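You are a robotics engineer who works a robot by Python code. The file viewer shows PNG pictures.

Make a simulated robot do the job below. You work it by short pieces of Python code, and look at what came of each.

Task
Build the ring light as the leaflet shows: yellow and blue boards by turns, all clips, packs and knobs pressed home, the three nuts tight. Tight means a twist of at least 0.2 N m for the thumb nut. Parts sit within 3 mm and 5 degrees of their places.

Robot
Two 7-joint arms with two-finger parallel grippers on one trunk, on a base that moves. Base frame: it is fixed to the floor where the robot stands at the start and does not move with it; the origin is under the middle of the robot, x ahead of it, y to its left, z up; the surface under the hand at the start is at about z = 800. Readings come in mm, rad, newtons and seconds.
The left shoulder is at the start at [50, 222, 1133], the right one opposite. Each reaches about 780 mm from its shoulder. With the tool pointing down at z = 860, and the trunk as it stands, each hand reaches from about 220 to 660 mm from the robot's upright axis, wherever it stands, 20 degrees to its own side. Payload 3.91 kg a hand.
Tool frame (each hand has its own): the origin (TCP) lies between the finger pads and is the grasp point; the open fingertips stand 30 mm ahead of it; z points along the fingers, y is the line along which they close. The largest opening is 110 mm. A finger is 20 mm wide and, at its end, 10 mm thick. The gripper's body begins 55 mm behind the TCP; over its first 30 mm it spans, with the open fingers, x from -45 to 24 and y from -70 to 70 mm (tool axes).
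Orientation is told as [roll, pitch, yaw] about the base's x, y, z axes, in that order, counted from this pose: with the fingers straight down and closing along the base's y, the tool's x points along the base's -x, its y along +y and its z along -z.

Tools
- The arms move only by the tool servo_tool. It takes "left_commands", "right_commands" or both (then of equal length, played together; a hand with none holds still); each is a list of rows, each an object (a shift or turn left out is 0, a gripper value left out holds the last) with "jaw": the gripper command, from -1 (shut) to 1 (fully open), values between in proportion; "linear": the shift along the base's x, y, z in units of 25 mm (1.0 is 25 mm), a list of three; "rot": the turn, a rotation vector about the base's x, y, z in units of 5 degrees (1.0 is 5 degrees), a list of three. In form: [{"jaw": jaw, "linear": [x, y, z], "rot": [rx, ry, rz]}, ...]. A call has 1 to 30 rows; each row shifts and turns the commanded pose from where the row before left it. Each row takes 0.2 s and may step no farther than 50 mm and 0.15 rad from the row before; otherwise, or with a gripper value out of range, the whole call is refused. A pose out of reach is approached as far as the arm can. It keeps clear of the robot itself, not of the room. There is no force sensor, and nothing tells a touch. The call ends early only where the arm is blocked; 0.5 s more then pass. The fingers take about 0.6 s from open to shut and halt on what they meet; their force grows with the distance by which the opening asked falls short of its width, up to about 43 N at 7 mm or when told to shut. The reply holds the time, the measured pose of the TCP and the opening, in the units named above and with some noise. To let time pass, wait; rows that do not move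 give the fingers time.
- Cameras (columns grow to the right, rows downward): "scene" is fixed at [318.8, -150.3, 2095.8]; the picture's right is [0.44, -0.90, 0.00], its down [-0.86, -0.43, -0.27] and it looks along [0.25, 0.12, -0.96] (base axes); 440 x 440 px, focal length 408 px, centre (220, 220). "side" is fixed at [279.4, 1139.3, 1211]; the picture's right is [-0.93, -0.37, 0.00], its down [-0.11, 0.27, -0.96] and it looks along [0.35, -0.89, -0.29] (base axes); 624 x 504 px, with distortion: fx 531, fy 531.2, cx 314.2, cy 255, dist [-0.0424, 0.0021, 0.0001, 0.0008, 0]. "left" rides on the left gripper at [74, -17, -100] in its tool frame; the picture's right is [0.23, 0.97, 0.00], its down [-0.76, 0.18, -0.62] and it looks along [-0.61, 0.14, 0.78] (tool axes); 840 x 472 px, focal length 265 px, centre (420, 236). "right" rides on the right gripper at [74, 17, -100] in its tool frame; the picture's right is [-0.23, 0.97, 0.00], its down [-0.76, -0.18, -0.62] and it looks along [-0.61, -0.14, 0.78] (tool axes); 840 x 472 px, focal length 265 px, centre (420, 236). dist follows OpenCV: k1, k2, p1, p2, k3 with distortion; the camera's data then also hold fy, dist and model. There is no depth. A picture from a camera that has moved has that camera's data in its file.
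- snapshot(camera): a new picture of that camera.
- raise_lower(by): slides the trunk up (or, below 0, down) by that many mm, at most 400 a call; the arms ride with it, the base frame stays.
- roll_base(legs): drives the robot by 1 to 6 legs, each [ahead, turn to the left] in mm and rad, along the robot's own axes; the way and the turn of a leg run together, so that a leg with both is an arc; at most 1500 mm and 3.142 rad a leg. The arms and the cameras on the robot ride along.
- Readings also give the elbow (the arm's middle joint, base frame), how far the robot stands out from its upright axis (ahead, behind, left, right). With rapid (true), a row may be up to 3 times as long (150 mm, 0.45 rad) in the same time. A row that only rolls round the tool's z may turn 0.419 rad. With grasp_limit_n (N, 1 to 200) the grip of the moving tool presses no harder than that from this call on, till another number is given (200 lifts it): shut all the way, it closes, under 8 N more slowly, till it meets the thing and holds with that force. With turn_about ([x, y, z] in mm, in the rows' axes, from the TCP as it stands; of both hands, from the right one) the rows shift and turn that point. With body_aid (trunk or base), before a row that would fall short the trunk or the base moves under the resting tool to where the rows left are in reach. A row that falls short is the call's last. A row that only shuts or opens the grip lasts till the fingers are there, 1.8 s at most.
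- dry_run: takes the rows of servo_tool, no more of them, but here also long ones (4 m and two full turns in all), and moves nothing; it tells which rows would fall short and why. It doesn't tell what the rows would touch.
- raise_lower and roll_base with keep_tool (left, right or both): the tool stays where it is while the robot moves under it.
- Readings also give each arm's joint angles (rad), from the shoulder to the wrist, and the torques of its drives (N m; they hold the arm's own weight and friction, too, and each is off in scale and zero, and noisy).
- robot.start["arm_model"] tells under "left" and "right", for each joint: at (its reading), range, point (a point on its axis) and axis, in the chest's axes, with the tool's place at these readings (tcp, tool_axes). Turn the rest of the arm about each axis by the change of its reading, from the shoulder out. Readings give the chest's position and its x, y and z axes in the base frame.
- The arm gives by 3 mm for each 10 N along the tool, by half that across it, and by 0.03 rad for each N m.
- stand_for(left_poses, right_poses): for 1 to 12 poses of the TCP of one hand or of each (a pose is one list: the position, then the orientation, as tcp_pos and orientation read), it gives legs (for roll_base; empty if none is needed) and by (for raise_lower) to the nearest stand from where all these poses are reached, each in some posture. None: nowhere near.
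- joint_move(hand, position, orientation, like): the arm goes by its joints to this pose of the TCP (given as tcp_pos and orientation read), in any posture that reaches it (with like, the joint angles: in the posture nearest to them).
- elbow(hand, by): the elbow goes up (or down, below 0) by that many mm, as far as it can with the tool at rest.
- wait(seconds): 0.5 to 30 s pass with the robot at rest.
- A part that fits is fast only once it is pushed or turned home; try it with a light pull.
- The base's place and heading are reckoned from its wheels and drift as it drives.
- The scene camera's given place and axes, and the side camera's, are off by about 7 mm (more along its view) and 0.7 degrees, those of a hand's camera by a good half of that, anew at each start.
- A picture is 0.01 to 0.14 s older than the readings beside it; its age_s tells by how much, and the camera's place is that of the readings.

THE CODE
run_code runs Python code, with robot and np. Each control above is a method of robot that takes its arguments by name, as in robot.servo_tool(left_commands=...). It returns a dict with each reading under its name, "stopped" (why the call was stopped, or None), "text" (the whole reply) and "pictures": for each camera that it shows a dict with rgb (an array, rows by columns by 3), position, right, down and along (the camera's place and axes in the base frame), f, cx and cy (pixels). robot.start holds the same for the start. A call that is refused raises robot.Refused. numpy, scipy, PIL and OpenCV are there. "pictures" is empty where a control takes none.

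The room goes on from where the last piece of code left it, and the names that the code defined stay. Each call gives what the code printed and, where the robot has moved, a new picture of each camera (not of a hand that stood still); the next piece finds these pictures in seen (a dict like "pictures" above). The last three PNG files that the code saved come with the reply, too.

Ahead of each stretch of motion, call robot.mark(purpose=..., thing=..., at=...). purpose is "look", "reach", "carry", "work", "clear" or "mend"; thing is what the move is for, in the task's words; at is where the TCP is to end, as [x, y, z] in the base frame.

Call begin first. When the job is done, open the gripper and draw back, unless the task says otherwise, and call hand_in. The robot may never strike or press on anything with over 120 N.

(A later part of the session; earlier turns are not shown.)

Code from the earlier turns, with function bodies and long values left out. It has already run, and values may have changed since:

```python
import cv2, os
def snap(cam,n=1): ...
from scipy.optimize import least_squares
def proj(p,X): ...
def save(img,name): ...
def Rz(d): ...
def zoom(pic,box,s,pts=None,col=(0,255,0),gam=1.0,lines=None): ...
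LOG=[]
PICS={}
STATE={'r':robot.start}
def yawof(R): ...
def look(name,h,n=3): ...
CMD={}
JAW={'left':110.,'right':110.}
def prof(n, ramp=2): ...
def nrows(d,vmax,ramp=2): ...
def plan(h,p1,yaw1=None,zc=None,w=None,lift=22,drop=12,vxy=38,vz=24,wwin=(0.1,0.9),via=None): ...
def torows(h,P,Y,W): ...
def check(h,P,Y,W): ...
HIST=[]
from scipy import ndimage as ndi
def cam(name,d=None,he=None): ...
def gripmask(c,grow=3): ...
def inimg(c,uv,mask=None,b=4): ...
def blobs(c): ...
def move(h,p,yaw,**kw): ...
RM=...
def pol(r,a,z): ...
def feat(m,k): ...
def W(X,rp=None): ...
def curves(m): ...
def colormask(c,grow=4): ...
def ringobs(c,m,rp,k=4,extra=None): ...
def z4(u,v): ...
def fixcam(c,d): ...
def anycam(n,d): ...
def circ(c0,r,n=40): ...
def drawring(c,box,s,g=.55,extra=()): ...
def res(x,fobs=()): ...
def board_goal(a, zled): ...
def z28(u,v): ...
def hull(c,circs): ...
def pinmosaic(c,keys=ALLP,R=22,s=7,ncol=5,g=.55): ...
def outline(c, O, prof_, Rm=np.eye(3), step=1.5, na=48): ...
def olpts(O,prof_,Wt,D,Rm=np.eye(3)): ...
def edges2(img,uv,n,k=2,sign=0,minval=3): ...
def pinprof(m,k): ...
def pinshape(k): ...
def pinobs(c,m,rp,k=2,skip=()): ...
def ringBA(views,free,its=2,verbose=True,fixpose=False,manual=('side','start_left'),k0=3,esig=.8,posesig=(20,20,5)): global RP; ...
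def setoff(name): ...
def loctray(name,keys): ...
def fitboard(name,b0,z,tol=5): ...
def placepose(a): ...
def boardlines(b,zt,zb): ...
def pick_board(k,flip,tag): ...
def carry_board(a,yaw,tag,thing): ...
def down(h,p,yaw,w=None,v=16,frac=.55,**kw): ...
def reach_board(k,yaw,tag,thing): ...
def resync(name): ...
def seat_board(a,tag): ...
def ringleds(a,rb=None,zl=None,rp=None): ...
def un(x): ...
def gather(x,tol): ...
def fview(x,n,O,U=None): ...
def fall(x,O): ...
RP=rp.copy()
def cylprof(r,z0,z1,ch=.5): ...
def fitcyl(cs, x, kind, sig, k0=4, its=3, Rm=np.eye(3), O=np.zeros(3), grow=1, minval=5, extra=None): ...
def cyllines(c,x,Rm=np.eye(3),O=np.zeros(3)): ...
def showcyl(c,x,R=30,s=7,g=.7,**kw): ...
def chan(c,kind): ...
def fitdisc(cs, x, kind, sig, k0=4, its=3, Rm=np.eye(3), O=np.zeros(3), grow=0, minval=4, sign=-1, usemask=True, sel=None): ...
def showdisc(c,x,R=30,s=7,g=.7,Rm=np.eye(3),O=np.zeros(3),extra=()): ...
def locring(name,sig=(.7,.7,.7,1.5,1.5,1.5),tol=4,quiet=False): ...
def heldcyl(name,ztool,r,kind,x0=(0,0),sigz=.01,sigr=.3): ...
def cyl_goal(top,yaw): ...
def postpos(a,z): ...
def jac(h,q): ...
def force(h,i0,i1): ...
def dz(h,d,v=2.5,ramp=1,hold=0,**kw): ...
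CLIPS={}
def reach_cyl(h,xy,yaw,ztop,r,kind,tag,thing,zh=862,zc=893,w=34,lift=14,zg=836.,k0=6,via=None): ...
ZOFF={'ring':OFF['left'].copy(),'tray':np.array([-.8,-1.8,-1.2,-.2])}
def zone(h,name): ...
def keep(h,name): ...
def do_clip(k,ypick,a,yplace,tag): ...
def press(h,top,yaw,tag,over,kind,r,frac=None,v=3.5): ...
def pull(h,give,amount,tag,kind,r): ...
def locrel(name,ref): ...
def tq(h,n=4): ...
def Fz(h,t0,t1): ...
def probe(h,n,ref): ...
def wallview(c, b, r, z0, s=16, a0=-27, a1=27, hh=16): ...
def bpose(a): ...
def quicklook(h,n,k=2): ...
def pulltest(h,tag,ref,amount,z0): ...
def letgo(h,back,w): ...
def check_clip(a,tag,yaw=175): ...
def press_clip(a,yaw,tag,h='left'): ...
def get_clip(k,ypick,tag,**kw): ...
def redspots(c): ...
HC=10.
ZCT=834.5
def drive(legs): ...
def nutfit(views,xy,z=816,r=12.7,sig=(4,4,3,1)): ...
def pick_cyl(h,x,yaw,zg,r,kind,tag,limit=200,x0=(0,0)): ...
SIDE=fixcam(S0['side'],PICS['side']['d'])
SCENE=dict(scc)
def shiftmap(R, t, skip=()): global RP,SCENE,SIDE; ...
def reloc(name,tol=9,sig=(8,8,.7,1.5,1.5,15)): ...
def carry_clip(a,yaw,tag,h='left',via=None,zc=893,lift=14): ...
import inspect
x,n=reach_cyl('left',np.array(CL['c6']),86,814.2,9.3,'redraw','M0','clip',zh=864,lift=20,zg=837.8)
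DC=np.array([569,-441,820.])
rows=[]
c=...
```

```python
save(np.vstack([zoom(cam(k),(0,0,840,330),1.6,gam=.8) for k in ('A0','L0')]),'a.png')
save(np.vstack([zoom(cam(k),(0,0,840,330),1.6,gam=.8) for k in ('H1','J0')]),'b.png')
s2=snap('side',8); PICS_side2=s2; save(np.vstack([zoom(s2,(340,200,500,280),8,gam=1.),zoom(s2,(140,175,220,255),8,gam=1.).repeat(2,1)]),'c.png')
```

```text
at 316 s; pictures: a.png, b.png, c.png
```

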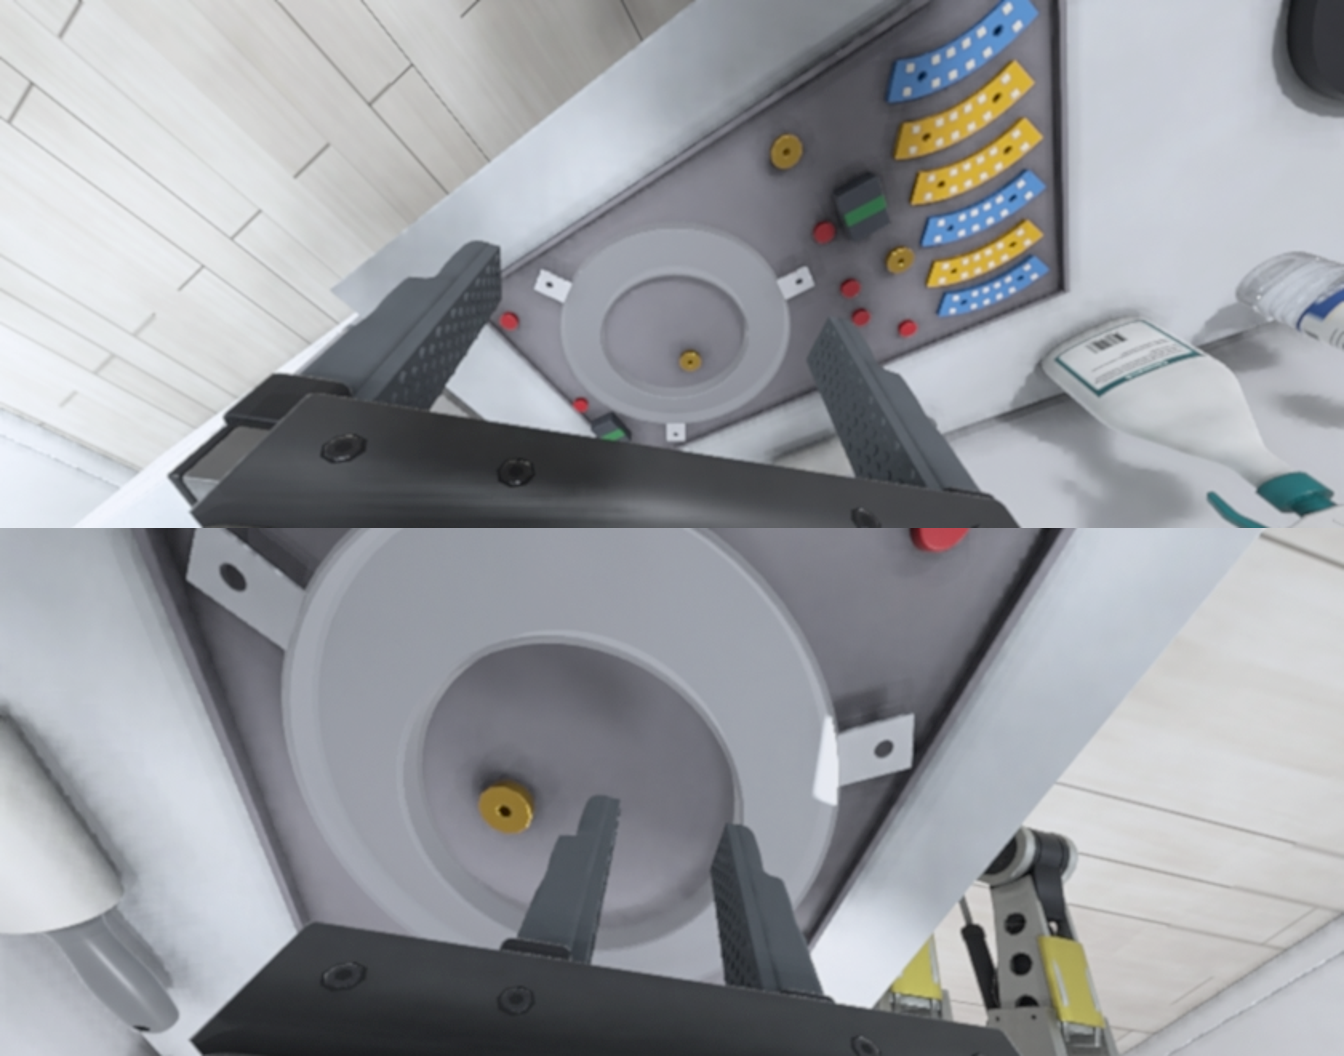

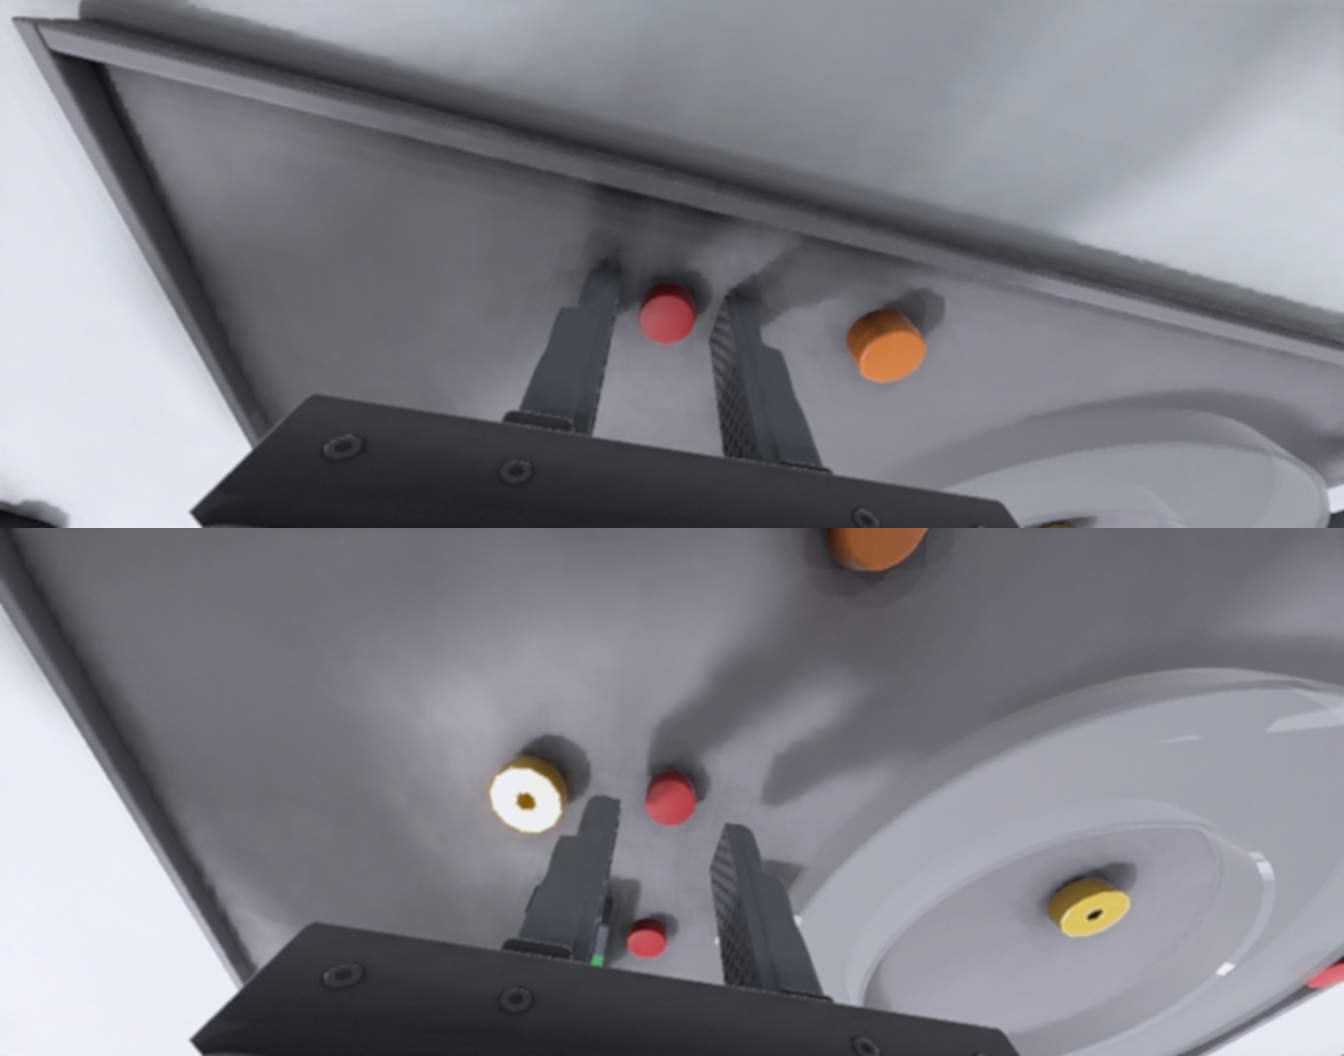

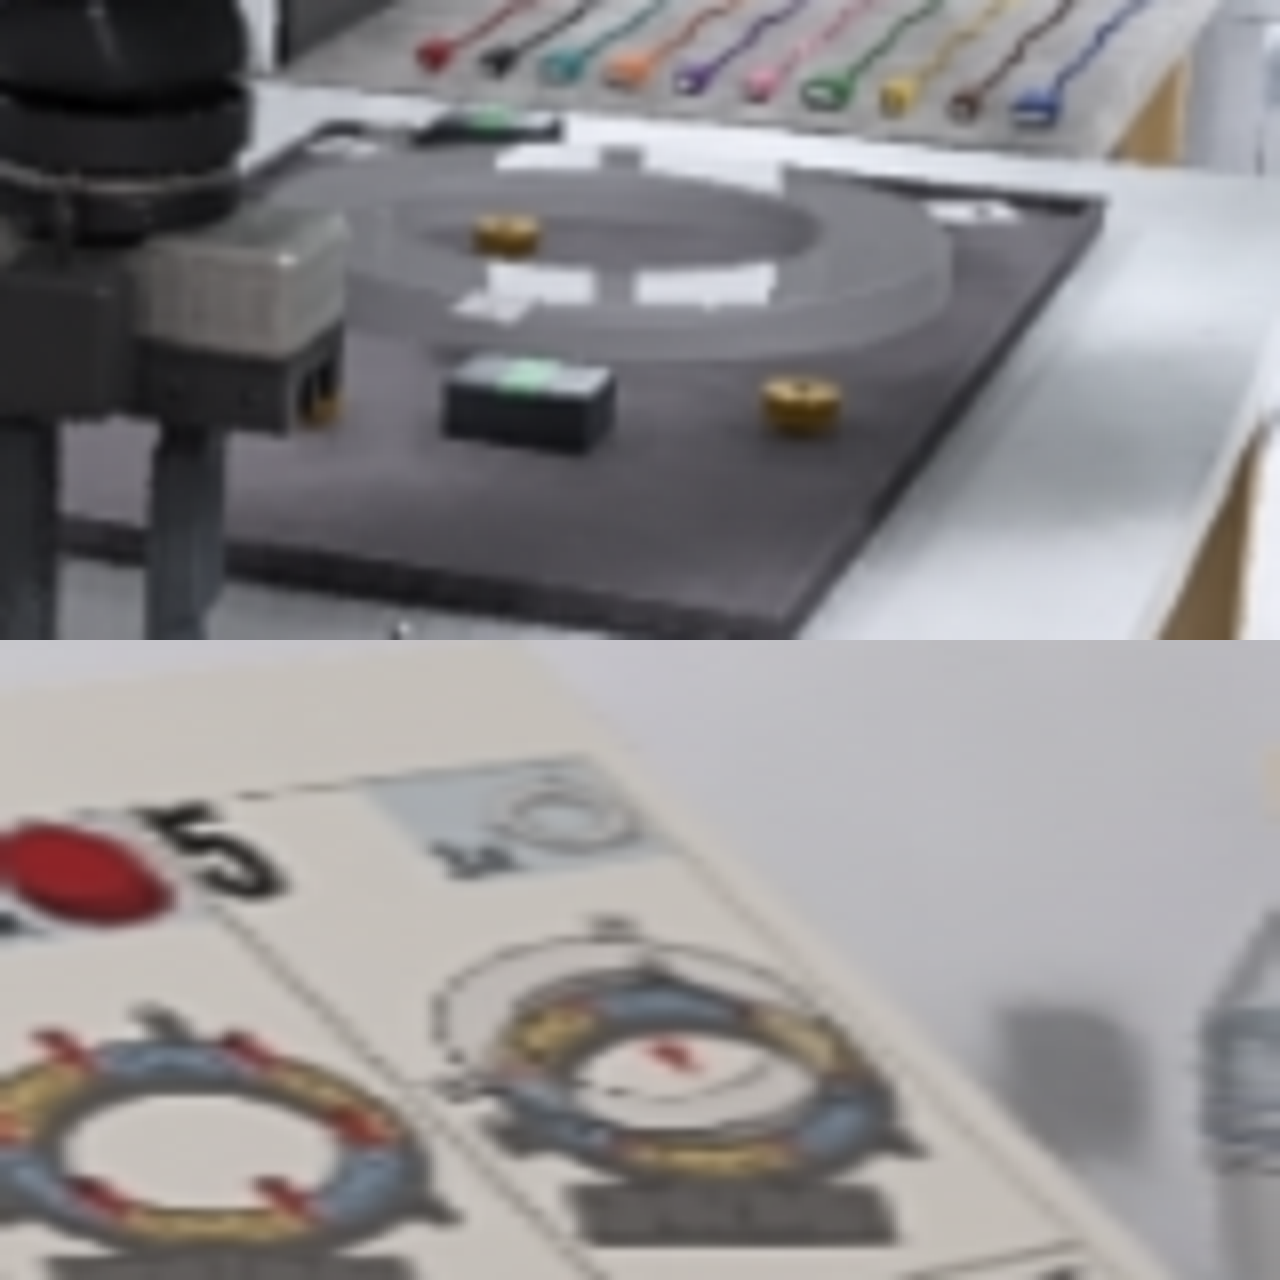

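```python
TAB=[np.array(v,float) for v in [(581,-290,815),(694,-526,815),(433,-506.5,815)]]
tiles=[]
names=['A0','A1','L0','M0','M1','J0','I0','H0','K0','L1','L2','K1']
for T in TAB:
    row=[]
    for k in names:
        c=cam(k)
        if (T-c['position'])@c['along']<20: continue
        uv=proj(c,T[None])
        if not inimg(c,uv,gripmask(c,0),-3)[0]: continue
        u=uv[0].astype(int); im=zoom(c,(u[0]-40,u[1]-40,u[0]+40,u[1]+40),3,pts=uv); cv2.putText(im,'%s %d,%d'%(k,u[0]-40,u[1]-40),(3,15),0,.5,(255,255,0),1); row.append(im)
    tiles.append(row)
n=max(len(r) for r in tiles)
save(np.vstack([np.hstack(r+[np.zeros((240,240,3),np.uint8)]*(n-len(r))) for r in tiles]),'a.png')
```

```text
at 316 s; pictures: a.png
```

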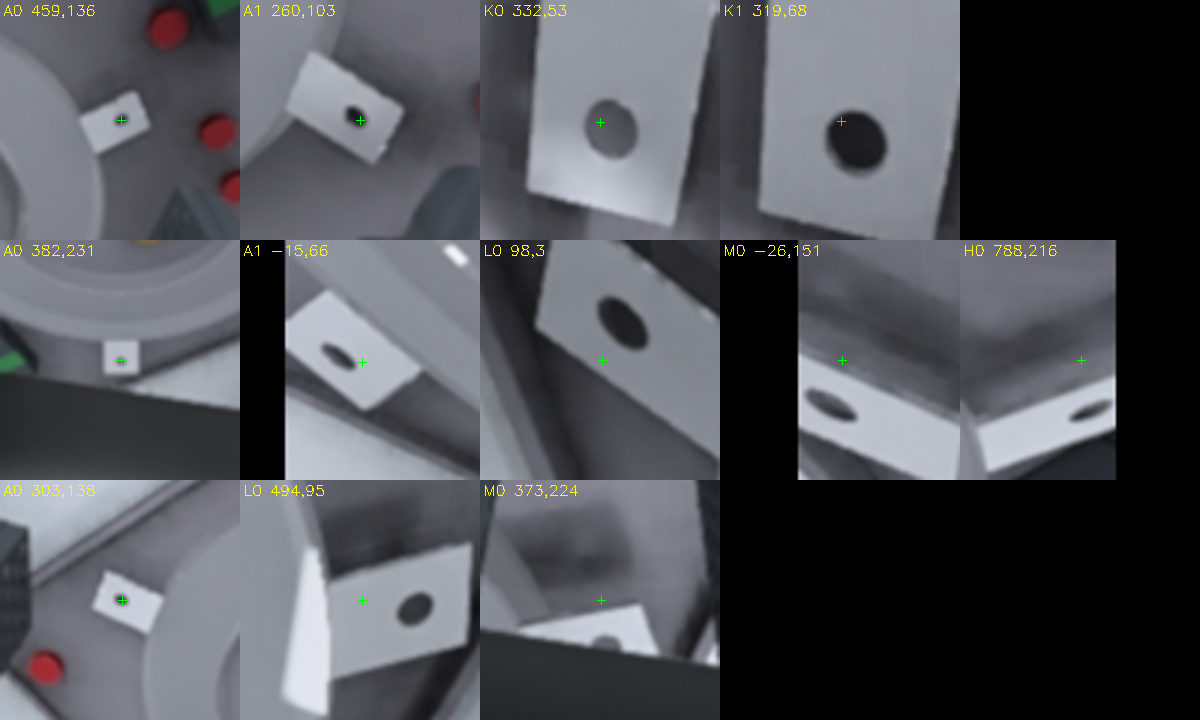

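```python
TO={0:{'A0':(499.3,176),'A1':(298.3,141.7),'K0':(375.7,96),'K1':(364.3,115)},
    1:{'A0':(422.3,271),'A1':(17.7,104.7),'L0':(145.7,30.7),'M0':(10.7,206.3),'H0':(831.7,273)},
    2:{'A0':(343.7,178),'L0':(552.3,138),'M0':(415,279.5)}}
def holes(x): return np.array([[x[0],x[1],0]+pol(x[4],x[2]-120*i,x[3]) for i in range(3)])
def f(x):
    H=holes(x); return np.concatenate([(proj(cam(k),H[i][None])[0]-uv)*np.linalg.norm(cam(k)['position']-H[i])/265 for i in TO for k,uv in TO[i].items()])
s=least_squares(f,[569,-441,85,824,148.4],loss='soft_l1'); print(s.x); print(np.round(f(s.x).reshape(-1,2),1)); DX=s.x; print(holes(DX))
def tabrect(x,i,r0,r1,w,z):
    a=x[2]-120*i; return np.array([[x[0],x[1],0]+Rz(a)@np.array([r,y,z]) for r,y in [(r0,-w),(r1,-w),(r1,w),(r0,w)]])
ims=[]
for k in ('L0','K0'):
    c=cam(k); L=[proj(c,circ([DX[0],DX[1],z],r,120)) for r,z in [(82,DX[3]),(130,DX[3])]]+[proj(c,tabrect(DX,i,130,160,12,DX[3])) for i in range(3) if (holes(DX)[i]-c['position'])@c['along']>20]+[proj(c,circ(H,3.75)) for H in holes(DX) if (H-c['position'])@c['along']>20]
    L=[l for l in L if np.abs(l).max()<3000]
    ims.append(zoom(c,(100,0,620,280),2.6,gam=.9,lines=L))
save(ims[0],'a.png'); save(ims[1],'b.png')
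```

```text
[ 564.67 -438.57   85.47  825.15  148.51]
[[ 0.1  1.5]
 [-0.9  1. ]
 [ 1.9  1.5]
 [ 1.   0.2]
 [-0.8  2.4]
 [-2.6  0.2]
 [-5.1 20.9]
 [ 1.3 -0.8]
 [-0.9 -1.3]
 [-1.   1. ]
 [-9.7  6.4]
 [ 0.5 -1.3]]
[[ 576.39 -290.52  825.15]
 [ 687.02 -522.74  825.15]
 [ 430.6  -502.44  825.15]]
at 316 s; pictures: a.png, b.png
```

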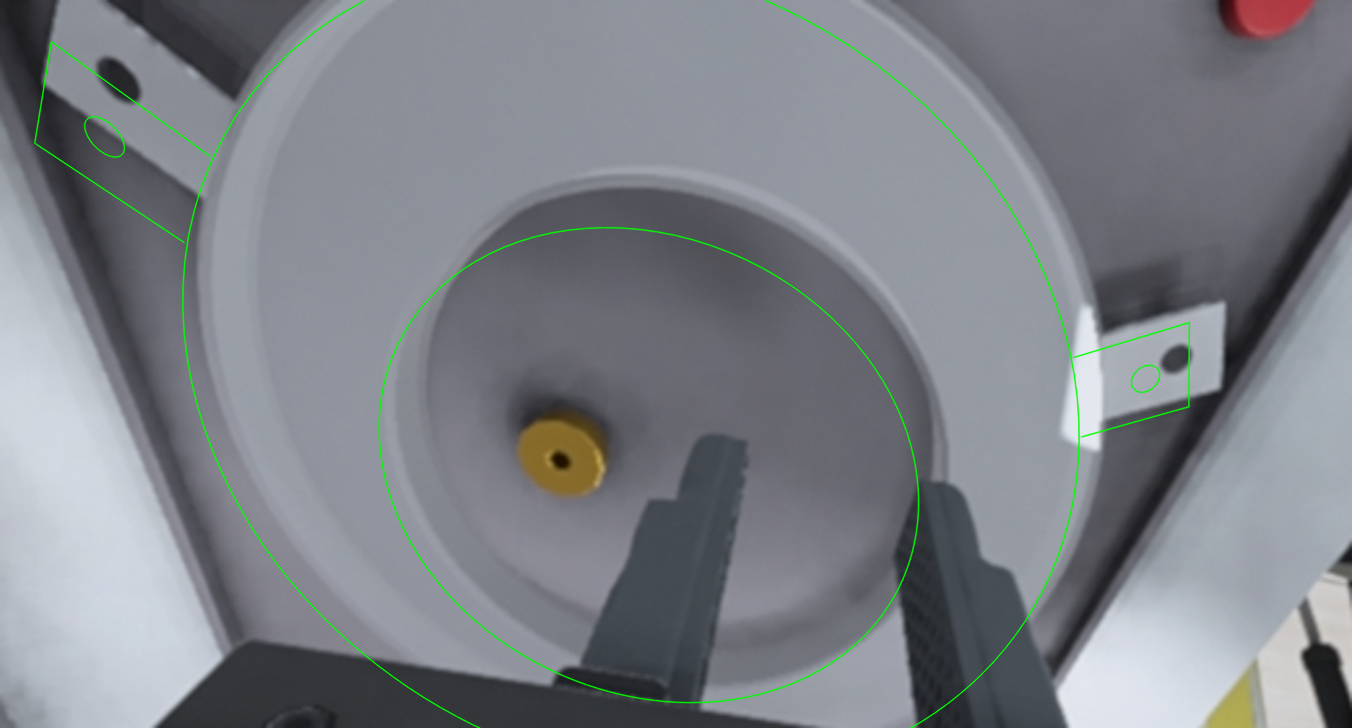

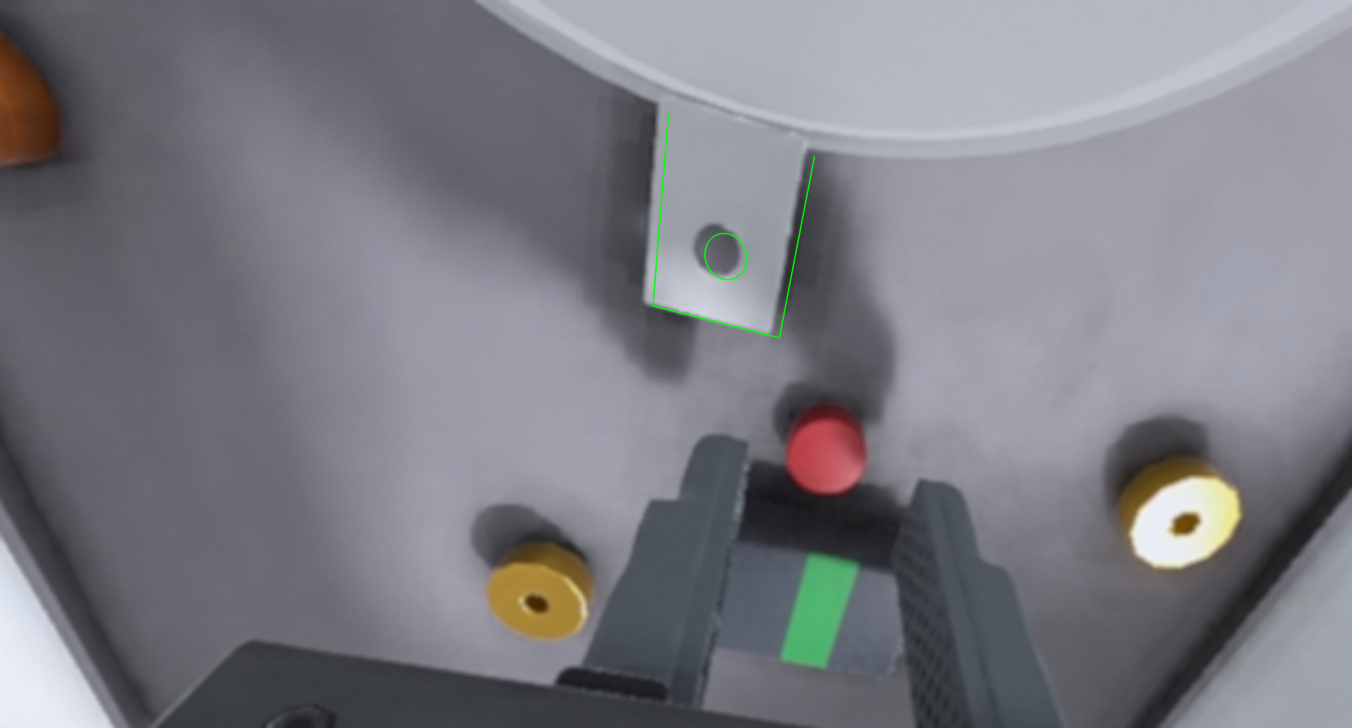

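```python
for i in TO: TO[i].pop('L0',None)
s=least_squares(f,[569,-441,85,824,148.4],loss='soft_l1'); DX=s.x; print(DX); print(np.round(f(s.x).reshape(-1,2),1))
g=DX[2]+25; pg=np.r_[DX[:2],0]+pol(106,g,842); yawp=g+90
gt=RP[2]+120+25; pt=np.r_[RP[:2],0]+pol(106,gt,854.3); print(pg,yawp,pt,gt+90)
P,Y,Wd=plan('left',np.r_[pg[:2],872],yawp,zc=900,lift=26,drop=0,w=64); print(len(P)); print(check('left',P,Y,Wd)[:600])
# stud close-up
ims=[]
for k in ('M3','M2'):
    c=cam(k); u=proj(c,W(feat(RM,('stud',240)))[None])[0].astype(int); ims.append(zoom(c,(u[0]-40,u[1]-40,u[0]+20,u[1]+20),10,gam=.9))
save(np.hstack(ims),'a.png'); print(RM)
```

```text
[ 565.   -438.17   85.4   825.41  148.26]
[[ 0.5  2. ]
 [-1.   1.7]
 [ 1.2  1.6]
 [ 0.4  0.3]
 [-0.4  2.5]
 [-2.3  0.7]
 [ 1.2 -0. ]
 [-0.9 -1.1]
 [-0.2  1.1]
 [-0.1 -0.7]]
[ 528.05 -338.82  842.  ] 200.39672977110143 [520.61 308.36 854.3 ] 229.78926068080972
18
every row is in reach
{'z': np.float64(816.3387429912391), 'rin': np.float64(82.07949955050907), 'rout': np.float64(129.9372999733531), 'rp': np.float64(106.0143250818795), 'hp': np.float64(12.346516681825015), 'hc': np.float64(15.393639313146746), 'rs': np.float64(148.356257871304), 'zp': np.float64(834.3445153471494), 'zs': np.float64(849.4858332629607), 'px0': np.float64(-134.653066179386), 'px1': np.float64(-197.48130952708874), 'pw': np.float64(99.12917789546752), 'pz': np.float64(814.909334728965), 'kx': np.float64(-162.30967098269076), 'ky': np.float64(77.79226152428687), 'kz': np.float64(825.7888108565425), 'zt': np.float64(799.7960239600098), 'pr': np.float64(2.30002705365964), 'prt': np.float64(1.4183585504965084), 'pt': np.float64(1.9760224077005515), 'cr': np.float64(3.5802795829205905), 'crt': np.float64(1.9378640803076201), 'ct': np.float64(2.1230236892451044),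 'sr': np.float64(3.1302661175988256), 'srt': np.float64(2.3), 'st': np.float64(1.3493817553066618), 'kr': np.float64(2.009353244216672), 'krt': np.float64(1.4049354817619824), 'kt': np.float64(2.5)}
at 316 s; pictures: scene, side, a.png
```

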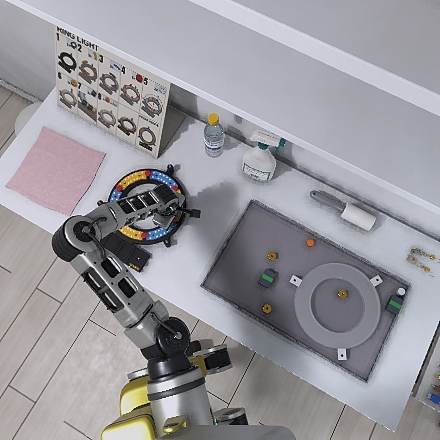

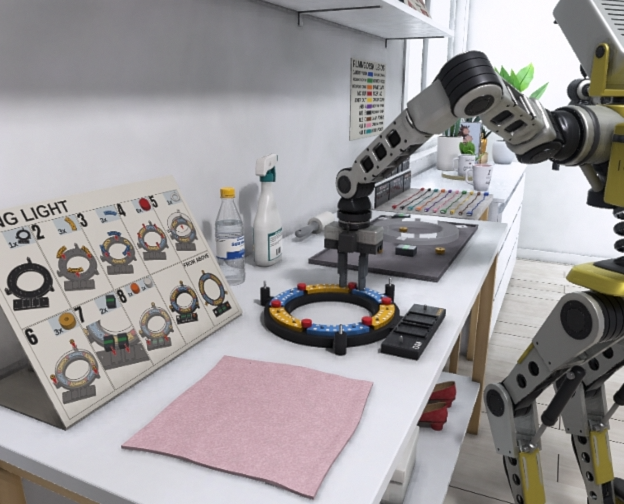

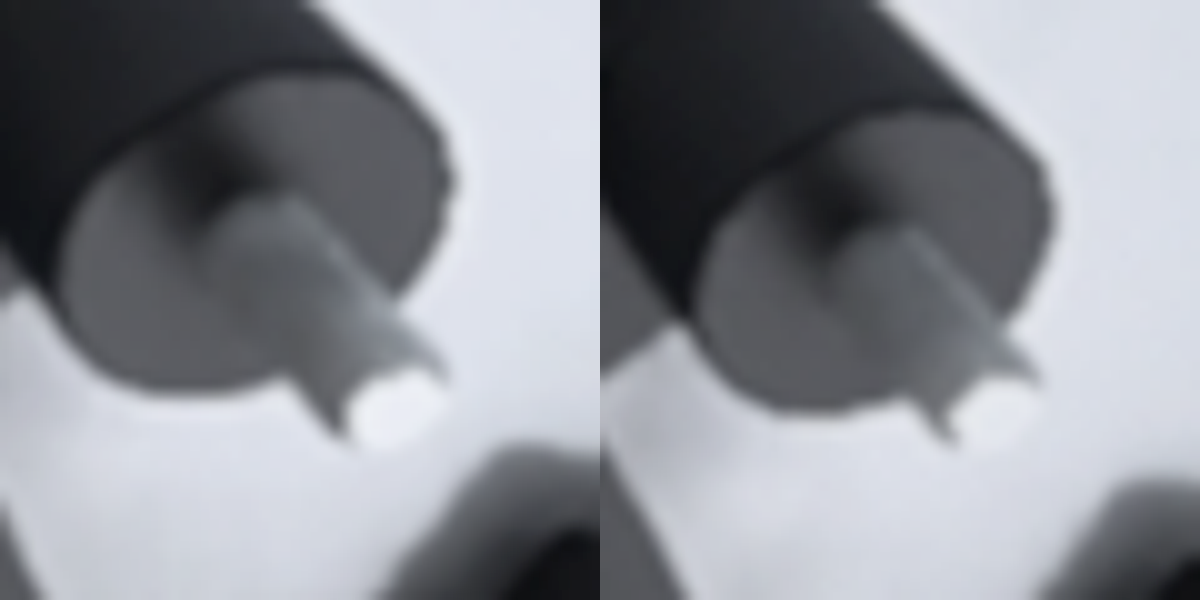

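```python
ZOFF['tray']=np.array([0.,-3.2,-1.2,.2]); zone('left','tray')
robot.mark(purpose='reach',thing='diffuser',at=[float(pg[0]),float(pg[1]),842.])
move('left',np.r_[pg[:2],874],yawp,zc=895,lift=18,drop=0,w=64,wwin=(.25,.75),limit=200)
look('D10','left',4); print(setoff('D10')); c=cam('D10')
def drawdiff(c,x,box=(100,0,840,400),s=1.8,rs=(84,128),zt=None,g=.9,O=np.zeros(3),Rm=np.eye(3),extra=()):
    zt=x[3] if zt is None else zt
    Ls=[circ([x[0],x[1],zt],r,240) for r in rs]+[tabrect(x,i,128,160,12,x[3]) for i in range(3)]+[circ(H,4) for H in holes(x)]
    Ls=[O+l@Rm.T for l in Ls]+list(extra); L=[]
    for l in Ls:
        ok=(l-c['position'])@c['along']>25; idx=np.where(ok)[0]
        for seg in np.split(idx,np.where(np.diff(idx)>1)[0]+1):
            if len(seg)>1: L.append(proj(c,l[seg]))
    return zoom(c,box,s,gam=g,lines=L)
save(drawdiff(c,DX),'a.png'); save(zoom(c,(100,0,840,400),1.8,gam=1.),'b.png')
```

```text
left t=320.0 n=17 cmd [ 528.05 -335.62  875.2 ] 200.2 err [-0.15 -2.58 -2.  ] mrad [ 8. -0.  7.] w 64.1 q [ 0.99  0.79 -1.03  1.77 -1.94  1.75  2.05] elb z 1019.6
D10 cam rel [  73.82  -17.51 -100.36] rot dev mrad [-0.16 -1.32 -0.98]
[-0.31 -2.44 -1.84  0.43]
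at 320 s; pictures: scene, left, side, a.png, b.png
```

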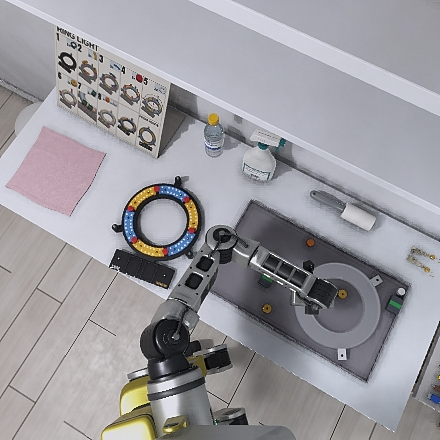

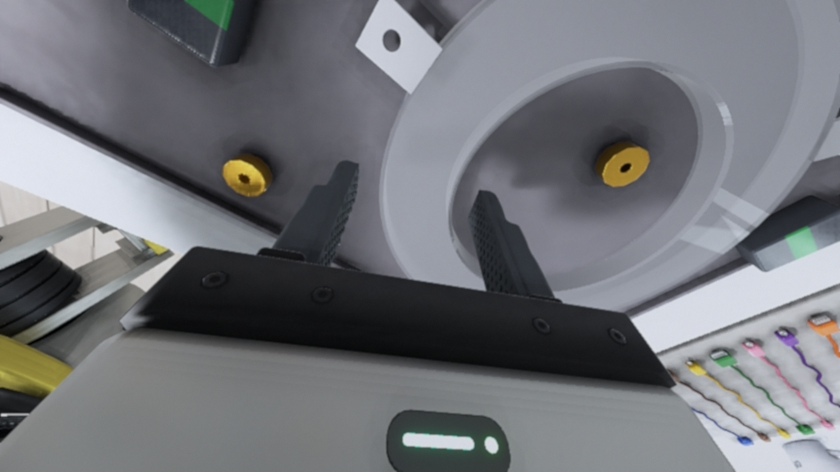

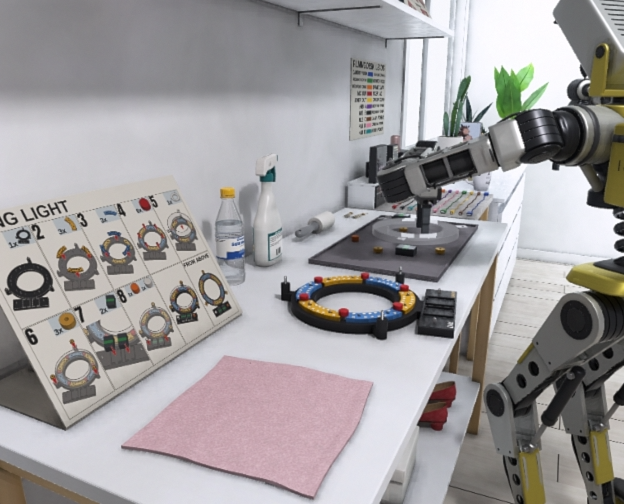

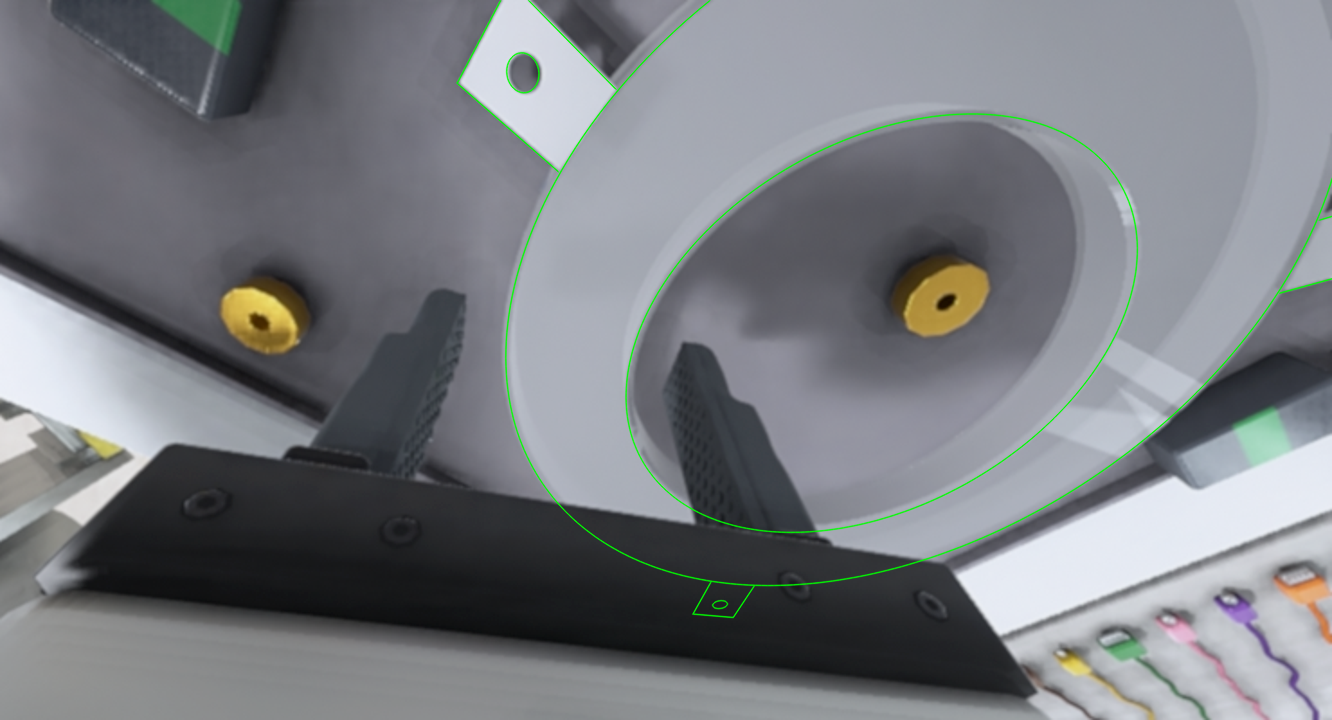

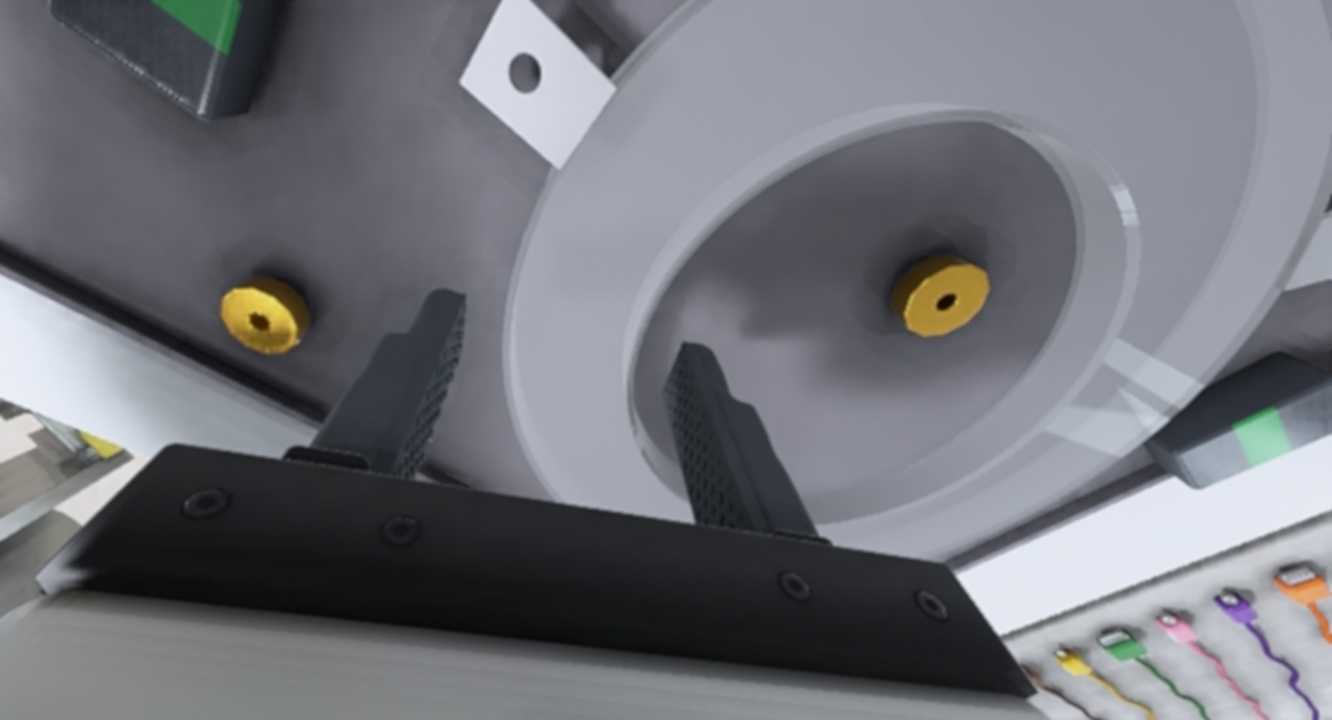

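```python
print(LOG[-1]['text'])
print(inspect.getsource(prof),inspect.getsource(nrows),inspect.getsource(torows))
sv=(dict(CMD['left']),JAW['left']); CMD['left']={'p':HIST[-2]['cmd'].copy(),'yaw':HIST[-2]['yaw']}; JAW['left']=34.
P,Y,Wd=plan('left',sv[0]['p'],sv[0]['yaw'],zc=895,lift=18,drop=0,w=64,wwin=(.25,.75)); print(np.c_[P,Y,Wd])
CMD['left'],JAW['left']=sv
sc=snap('scene',8); sd=snap('side',8)
SC2=dict(SCENE); SC2['rgb']=sc['rgb']; SD2=dict(SIDE); SD2['rgb']=sd['rgb']
save(drawring(SC2,(90,150,230,300),7,g=.8),'a.png'); save(drawring(SD2,(240,240,480,370),5.5,g=.8),'b.png')
```

```text
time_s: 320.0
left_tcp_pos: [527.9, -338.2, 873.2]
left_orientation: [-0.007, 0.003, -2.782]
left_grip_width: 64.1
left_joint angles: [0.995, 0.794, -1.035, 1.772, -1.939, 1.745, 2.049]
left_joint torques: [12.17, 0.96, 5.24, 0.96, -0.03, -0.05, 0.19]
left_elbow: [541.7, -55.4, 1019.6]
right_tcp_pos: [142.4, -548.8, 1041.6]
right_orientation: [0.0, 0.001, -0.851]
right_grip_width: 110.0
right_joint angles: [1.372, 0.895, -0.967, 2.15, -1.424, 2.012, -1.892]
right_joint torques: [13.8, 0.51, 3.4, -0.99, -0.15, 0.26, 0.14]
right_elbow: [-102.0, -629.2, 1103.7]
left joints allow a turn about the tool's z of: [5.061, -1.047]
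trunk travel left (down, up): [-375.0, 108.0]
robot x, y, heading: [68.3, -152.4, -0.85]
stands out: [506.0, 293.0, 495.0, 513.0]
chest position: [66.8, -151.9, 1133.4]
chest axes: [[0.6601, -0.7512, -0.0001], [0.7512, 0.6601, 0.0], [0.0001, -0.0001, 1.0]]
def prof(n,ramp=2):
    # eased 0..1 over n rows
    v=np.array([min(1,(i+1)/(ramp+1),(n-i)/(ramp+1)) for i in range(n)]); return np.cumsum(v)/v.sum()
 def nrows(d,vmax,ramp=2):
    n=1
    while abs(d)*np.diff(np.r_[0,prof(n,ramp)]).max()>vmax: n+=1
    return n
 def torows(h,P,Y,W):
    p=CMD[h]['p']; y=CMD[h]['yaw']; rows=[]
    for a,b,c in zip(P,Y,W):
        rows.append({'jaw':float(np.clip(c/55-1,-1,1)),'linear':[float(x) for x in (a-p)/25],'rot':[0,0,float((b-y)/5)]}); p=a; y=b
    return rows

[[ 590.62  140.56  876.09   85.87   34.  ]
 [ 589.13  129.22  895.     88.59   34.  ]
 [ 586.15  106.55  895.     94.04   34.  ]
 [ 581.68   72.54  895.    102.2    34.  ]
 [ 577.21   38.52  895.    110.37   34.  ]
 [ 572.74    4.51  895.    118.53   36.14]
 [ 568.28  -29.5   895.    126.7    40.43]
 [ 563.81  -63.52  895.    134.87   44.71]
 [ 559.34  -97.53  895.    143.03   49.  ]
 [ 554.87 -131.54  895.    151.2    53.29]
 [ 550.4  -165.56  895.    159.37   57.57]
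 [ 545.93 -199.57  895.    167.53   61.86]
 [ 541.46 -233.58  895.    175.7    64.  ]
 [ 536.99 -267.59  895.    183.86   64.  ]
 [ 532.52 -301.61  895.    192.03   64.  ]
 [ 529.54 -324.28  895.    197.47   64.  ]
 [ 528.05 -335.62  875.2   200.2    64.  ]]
at 320 s; pictures: a.png, b.png
```

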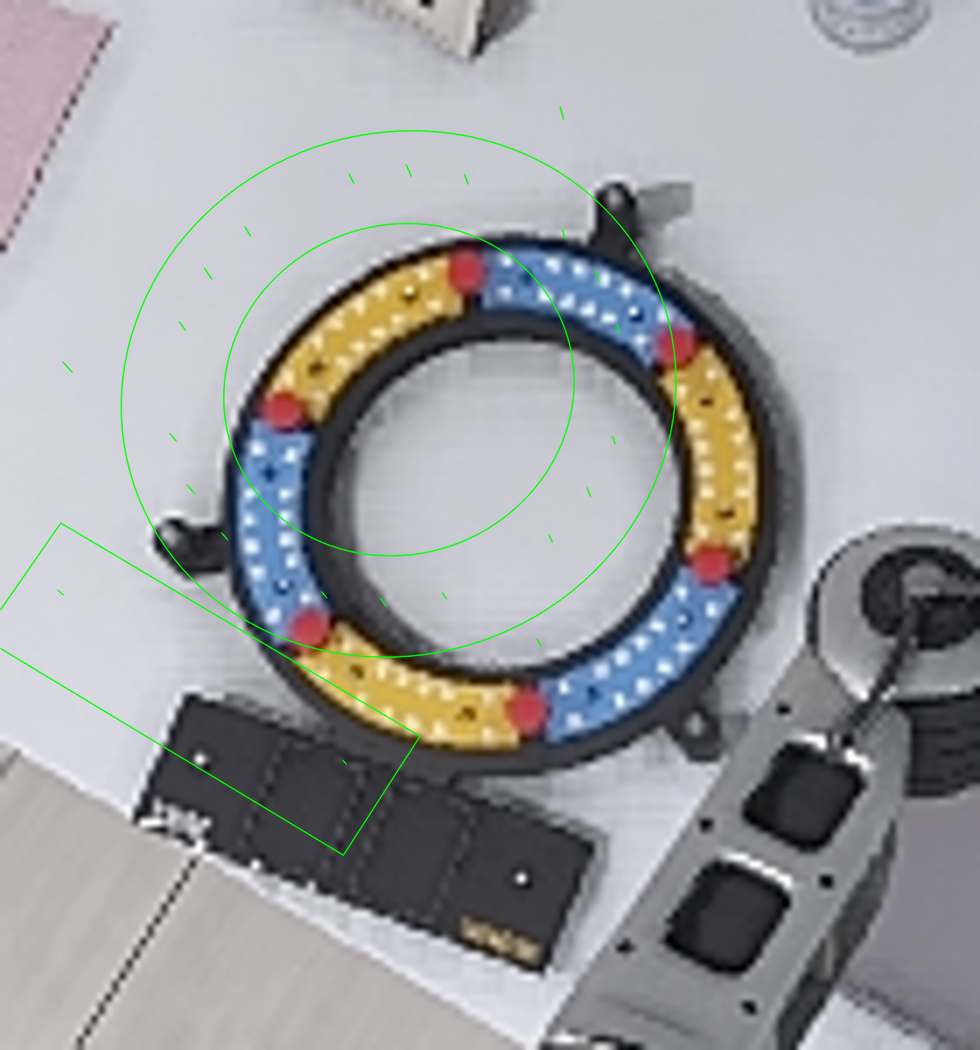

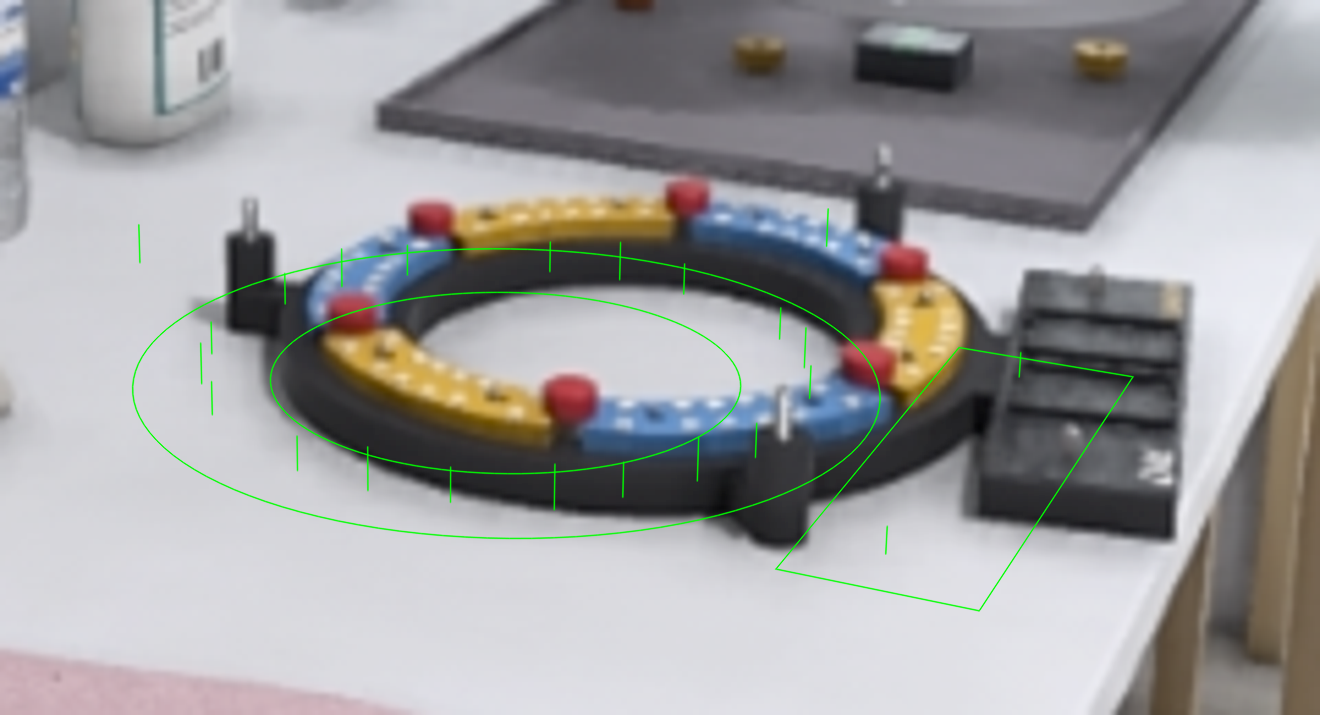

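```python
RP_OLD=RP.copy()
def redblobs(c,roi):
    im=c['rgb'].astype(float); r=im[...,0]-1.0*im[...,1]-0.0*im[...,2]; r=np.minimum(im[...,0]-im[...,1],im[...,0]-im[...,2]); rr=(im[...,0]-im[...,1])-np.abs(im[...,1]-im[...,2])
    m=np.zeros(r.shape,bool); m[roi[1]:roi[3],roi[0]:roi[2]]=True; lab,n=ndi.label((rr>45)&m); out=[]
    for i in range(1,n+1):
        mm=lab==i
        if mm.sum()>=6: out.append(np.array(ndi.center_of_mass(np.clip(rr,0,90)*ndi.binary_dilation(mm)))[::-1]+.5)
    return np.array(out)
def locfixed(SC,SD,rp0):
    B=[(SC,redblobs(SC,(90,150,230,300)),833.),(SD,redblobs(SD,(240,240,480,370)),830.5)]
    def f(rp):
        r=[]
        for c,b,z in B:
            uv=proj(c,W([pol(106,a,z) for a in range(30,360,60)],rp))
            for q in b: d=uv-q; r+=list(d[np.argmin((d**2).sum(1))])
        return np.array(r)
    s=least_squares(f,rp0,loss='soft_l1',f_scale=.5); print([len(b[1]) for b in B],np.round(f(s.x).reshape(-1,2),1).tolist()); return s.x
rp=locfixed(SC2,SD2,[574,174,7]); print(rp)
RP[:]=rp
save(drawring(SC2,(90,150,230,300),7,g=.8),'a.png'); save(drawring(SD2,(240,240,480,370),5.5,g=.8),'b.png')
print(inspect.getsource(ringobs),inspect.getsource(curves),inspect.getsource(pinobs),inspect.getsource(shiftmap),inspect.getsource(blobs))
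```

```text
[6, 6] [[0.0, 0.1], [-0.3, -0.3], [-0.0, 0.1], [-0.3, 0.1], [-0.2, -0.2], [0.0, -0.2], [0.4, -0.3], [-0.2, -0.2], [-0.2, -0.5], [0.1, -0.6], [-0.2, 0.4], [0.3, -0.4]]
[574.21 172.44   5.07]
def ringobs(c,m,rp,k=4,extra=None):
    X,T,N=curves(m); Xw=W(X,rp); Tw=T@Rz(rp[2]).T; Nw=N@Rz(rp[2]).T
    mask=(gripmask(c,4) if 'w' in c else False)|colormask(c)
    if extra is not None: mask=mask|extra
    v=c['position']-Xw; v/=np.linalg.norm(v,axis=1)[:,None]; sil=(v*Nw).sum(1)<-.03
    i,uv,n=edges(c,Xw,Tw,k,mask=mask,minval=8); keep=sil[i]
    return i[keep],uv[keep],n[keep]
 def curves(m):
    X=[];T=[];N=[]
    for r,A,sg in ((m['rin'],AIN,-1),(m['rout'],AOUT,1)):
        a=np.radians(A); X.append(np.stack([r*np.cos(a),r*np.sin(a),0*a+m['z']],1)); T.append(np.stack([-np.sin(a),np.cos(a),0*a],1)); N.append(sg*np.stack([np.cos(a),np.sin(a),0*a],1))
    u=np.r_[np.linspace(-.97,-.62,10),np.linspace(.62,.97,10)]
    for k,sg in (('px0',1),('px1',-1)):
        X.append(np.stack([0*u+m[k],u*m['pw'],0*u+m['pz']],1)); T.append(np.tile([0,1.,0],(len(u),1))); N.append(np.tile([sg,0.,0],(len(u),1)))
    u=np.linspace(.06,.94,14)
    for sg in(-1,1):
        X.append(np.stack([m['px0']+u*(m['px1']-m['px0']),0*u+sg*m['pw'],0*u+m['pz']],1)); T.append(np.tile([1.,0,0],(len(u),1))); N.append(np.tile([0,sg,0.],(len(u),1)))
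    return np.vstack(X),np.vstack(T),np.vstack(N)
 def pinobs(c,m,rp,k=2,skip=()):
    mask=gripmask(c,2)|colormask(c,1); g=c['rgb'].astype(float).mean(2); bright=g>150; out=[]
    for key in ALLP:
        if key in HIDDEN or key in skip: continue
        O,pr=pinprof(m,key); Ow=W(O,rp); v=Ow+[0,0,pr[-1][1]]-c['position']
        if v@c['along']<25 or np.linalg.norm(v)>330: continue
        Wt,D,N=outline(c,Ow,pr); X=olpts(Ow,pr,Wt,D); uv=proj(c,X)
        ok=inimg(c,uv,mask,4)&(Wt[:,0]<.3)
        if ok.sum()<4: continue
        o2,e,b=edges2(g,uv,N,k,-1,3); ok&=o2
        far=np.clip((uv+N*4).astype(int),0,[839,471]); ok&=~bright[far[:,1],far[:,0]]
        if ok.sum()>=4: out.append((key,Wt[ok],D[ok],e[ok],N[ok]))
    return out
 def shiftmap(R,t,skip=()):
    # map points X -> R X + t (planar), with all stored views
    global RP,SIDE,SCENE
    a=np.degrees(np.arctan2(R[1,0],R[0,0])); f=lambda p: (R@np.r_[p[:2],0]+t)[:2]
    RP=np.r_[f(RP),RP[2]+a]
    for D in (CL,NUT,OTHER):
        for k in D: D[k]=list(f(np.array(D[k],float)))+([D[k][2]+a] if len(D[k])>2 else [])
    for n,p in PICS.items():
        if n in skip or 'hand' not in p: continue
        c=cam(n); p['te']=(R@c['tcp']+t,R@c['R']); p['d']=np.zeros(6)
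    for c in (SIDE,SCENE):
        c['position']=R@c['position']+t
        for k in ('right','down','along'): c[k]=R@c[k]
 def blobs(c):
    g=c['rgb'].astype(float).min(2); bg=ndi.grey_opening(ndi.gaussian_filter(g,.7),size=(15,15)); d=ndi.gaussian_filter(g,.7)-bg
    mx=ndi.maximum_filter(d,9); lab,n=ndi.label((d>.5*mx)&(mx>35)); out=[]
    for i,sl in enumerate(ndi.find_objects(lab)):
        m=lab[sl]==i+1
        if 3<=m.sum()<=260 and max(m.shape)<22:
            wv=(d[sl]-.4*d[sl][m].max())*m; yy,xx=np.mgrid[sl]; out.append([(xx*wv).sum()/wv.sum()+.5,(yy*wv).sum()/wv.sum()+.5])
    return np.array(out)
at 320 s; pictures: a.png, b.png
```

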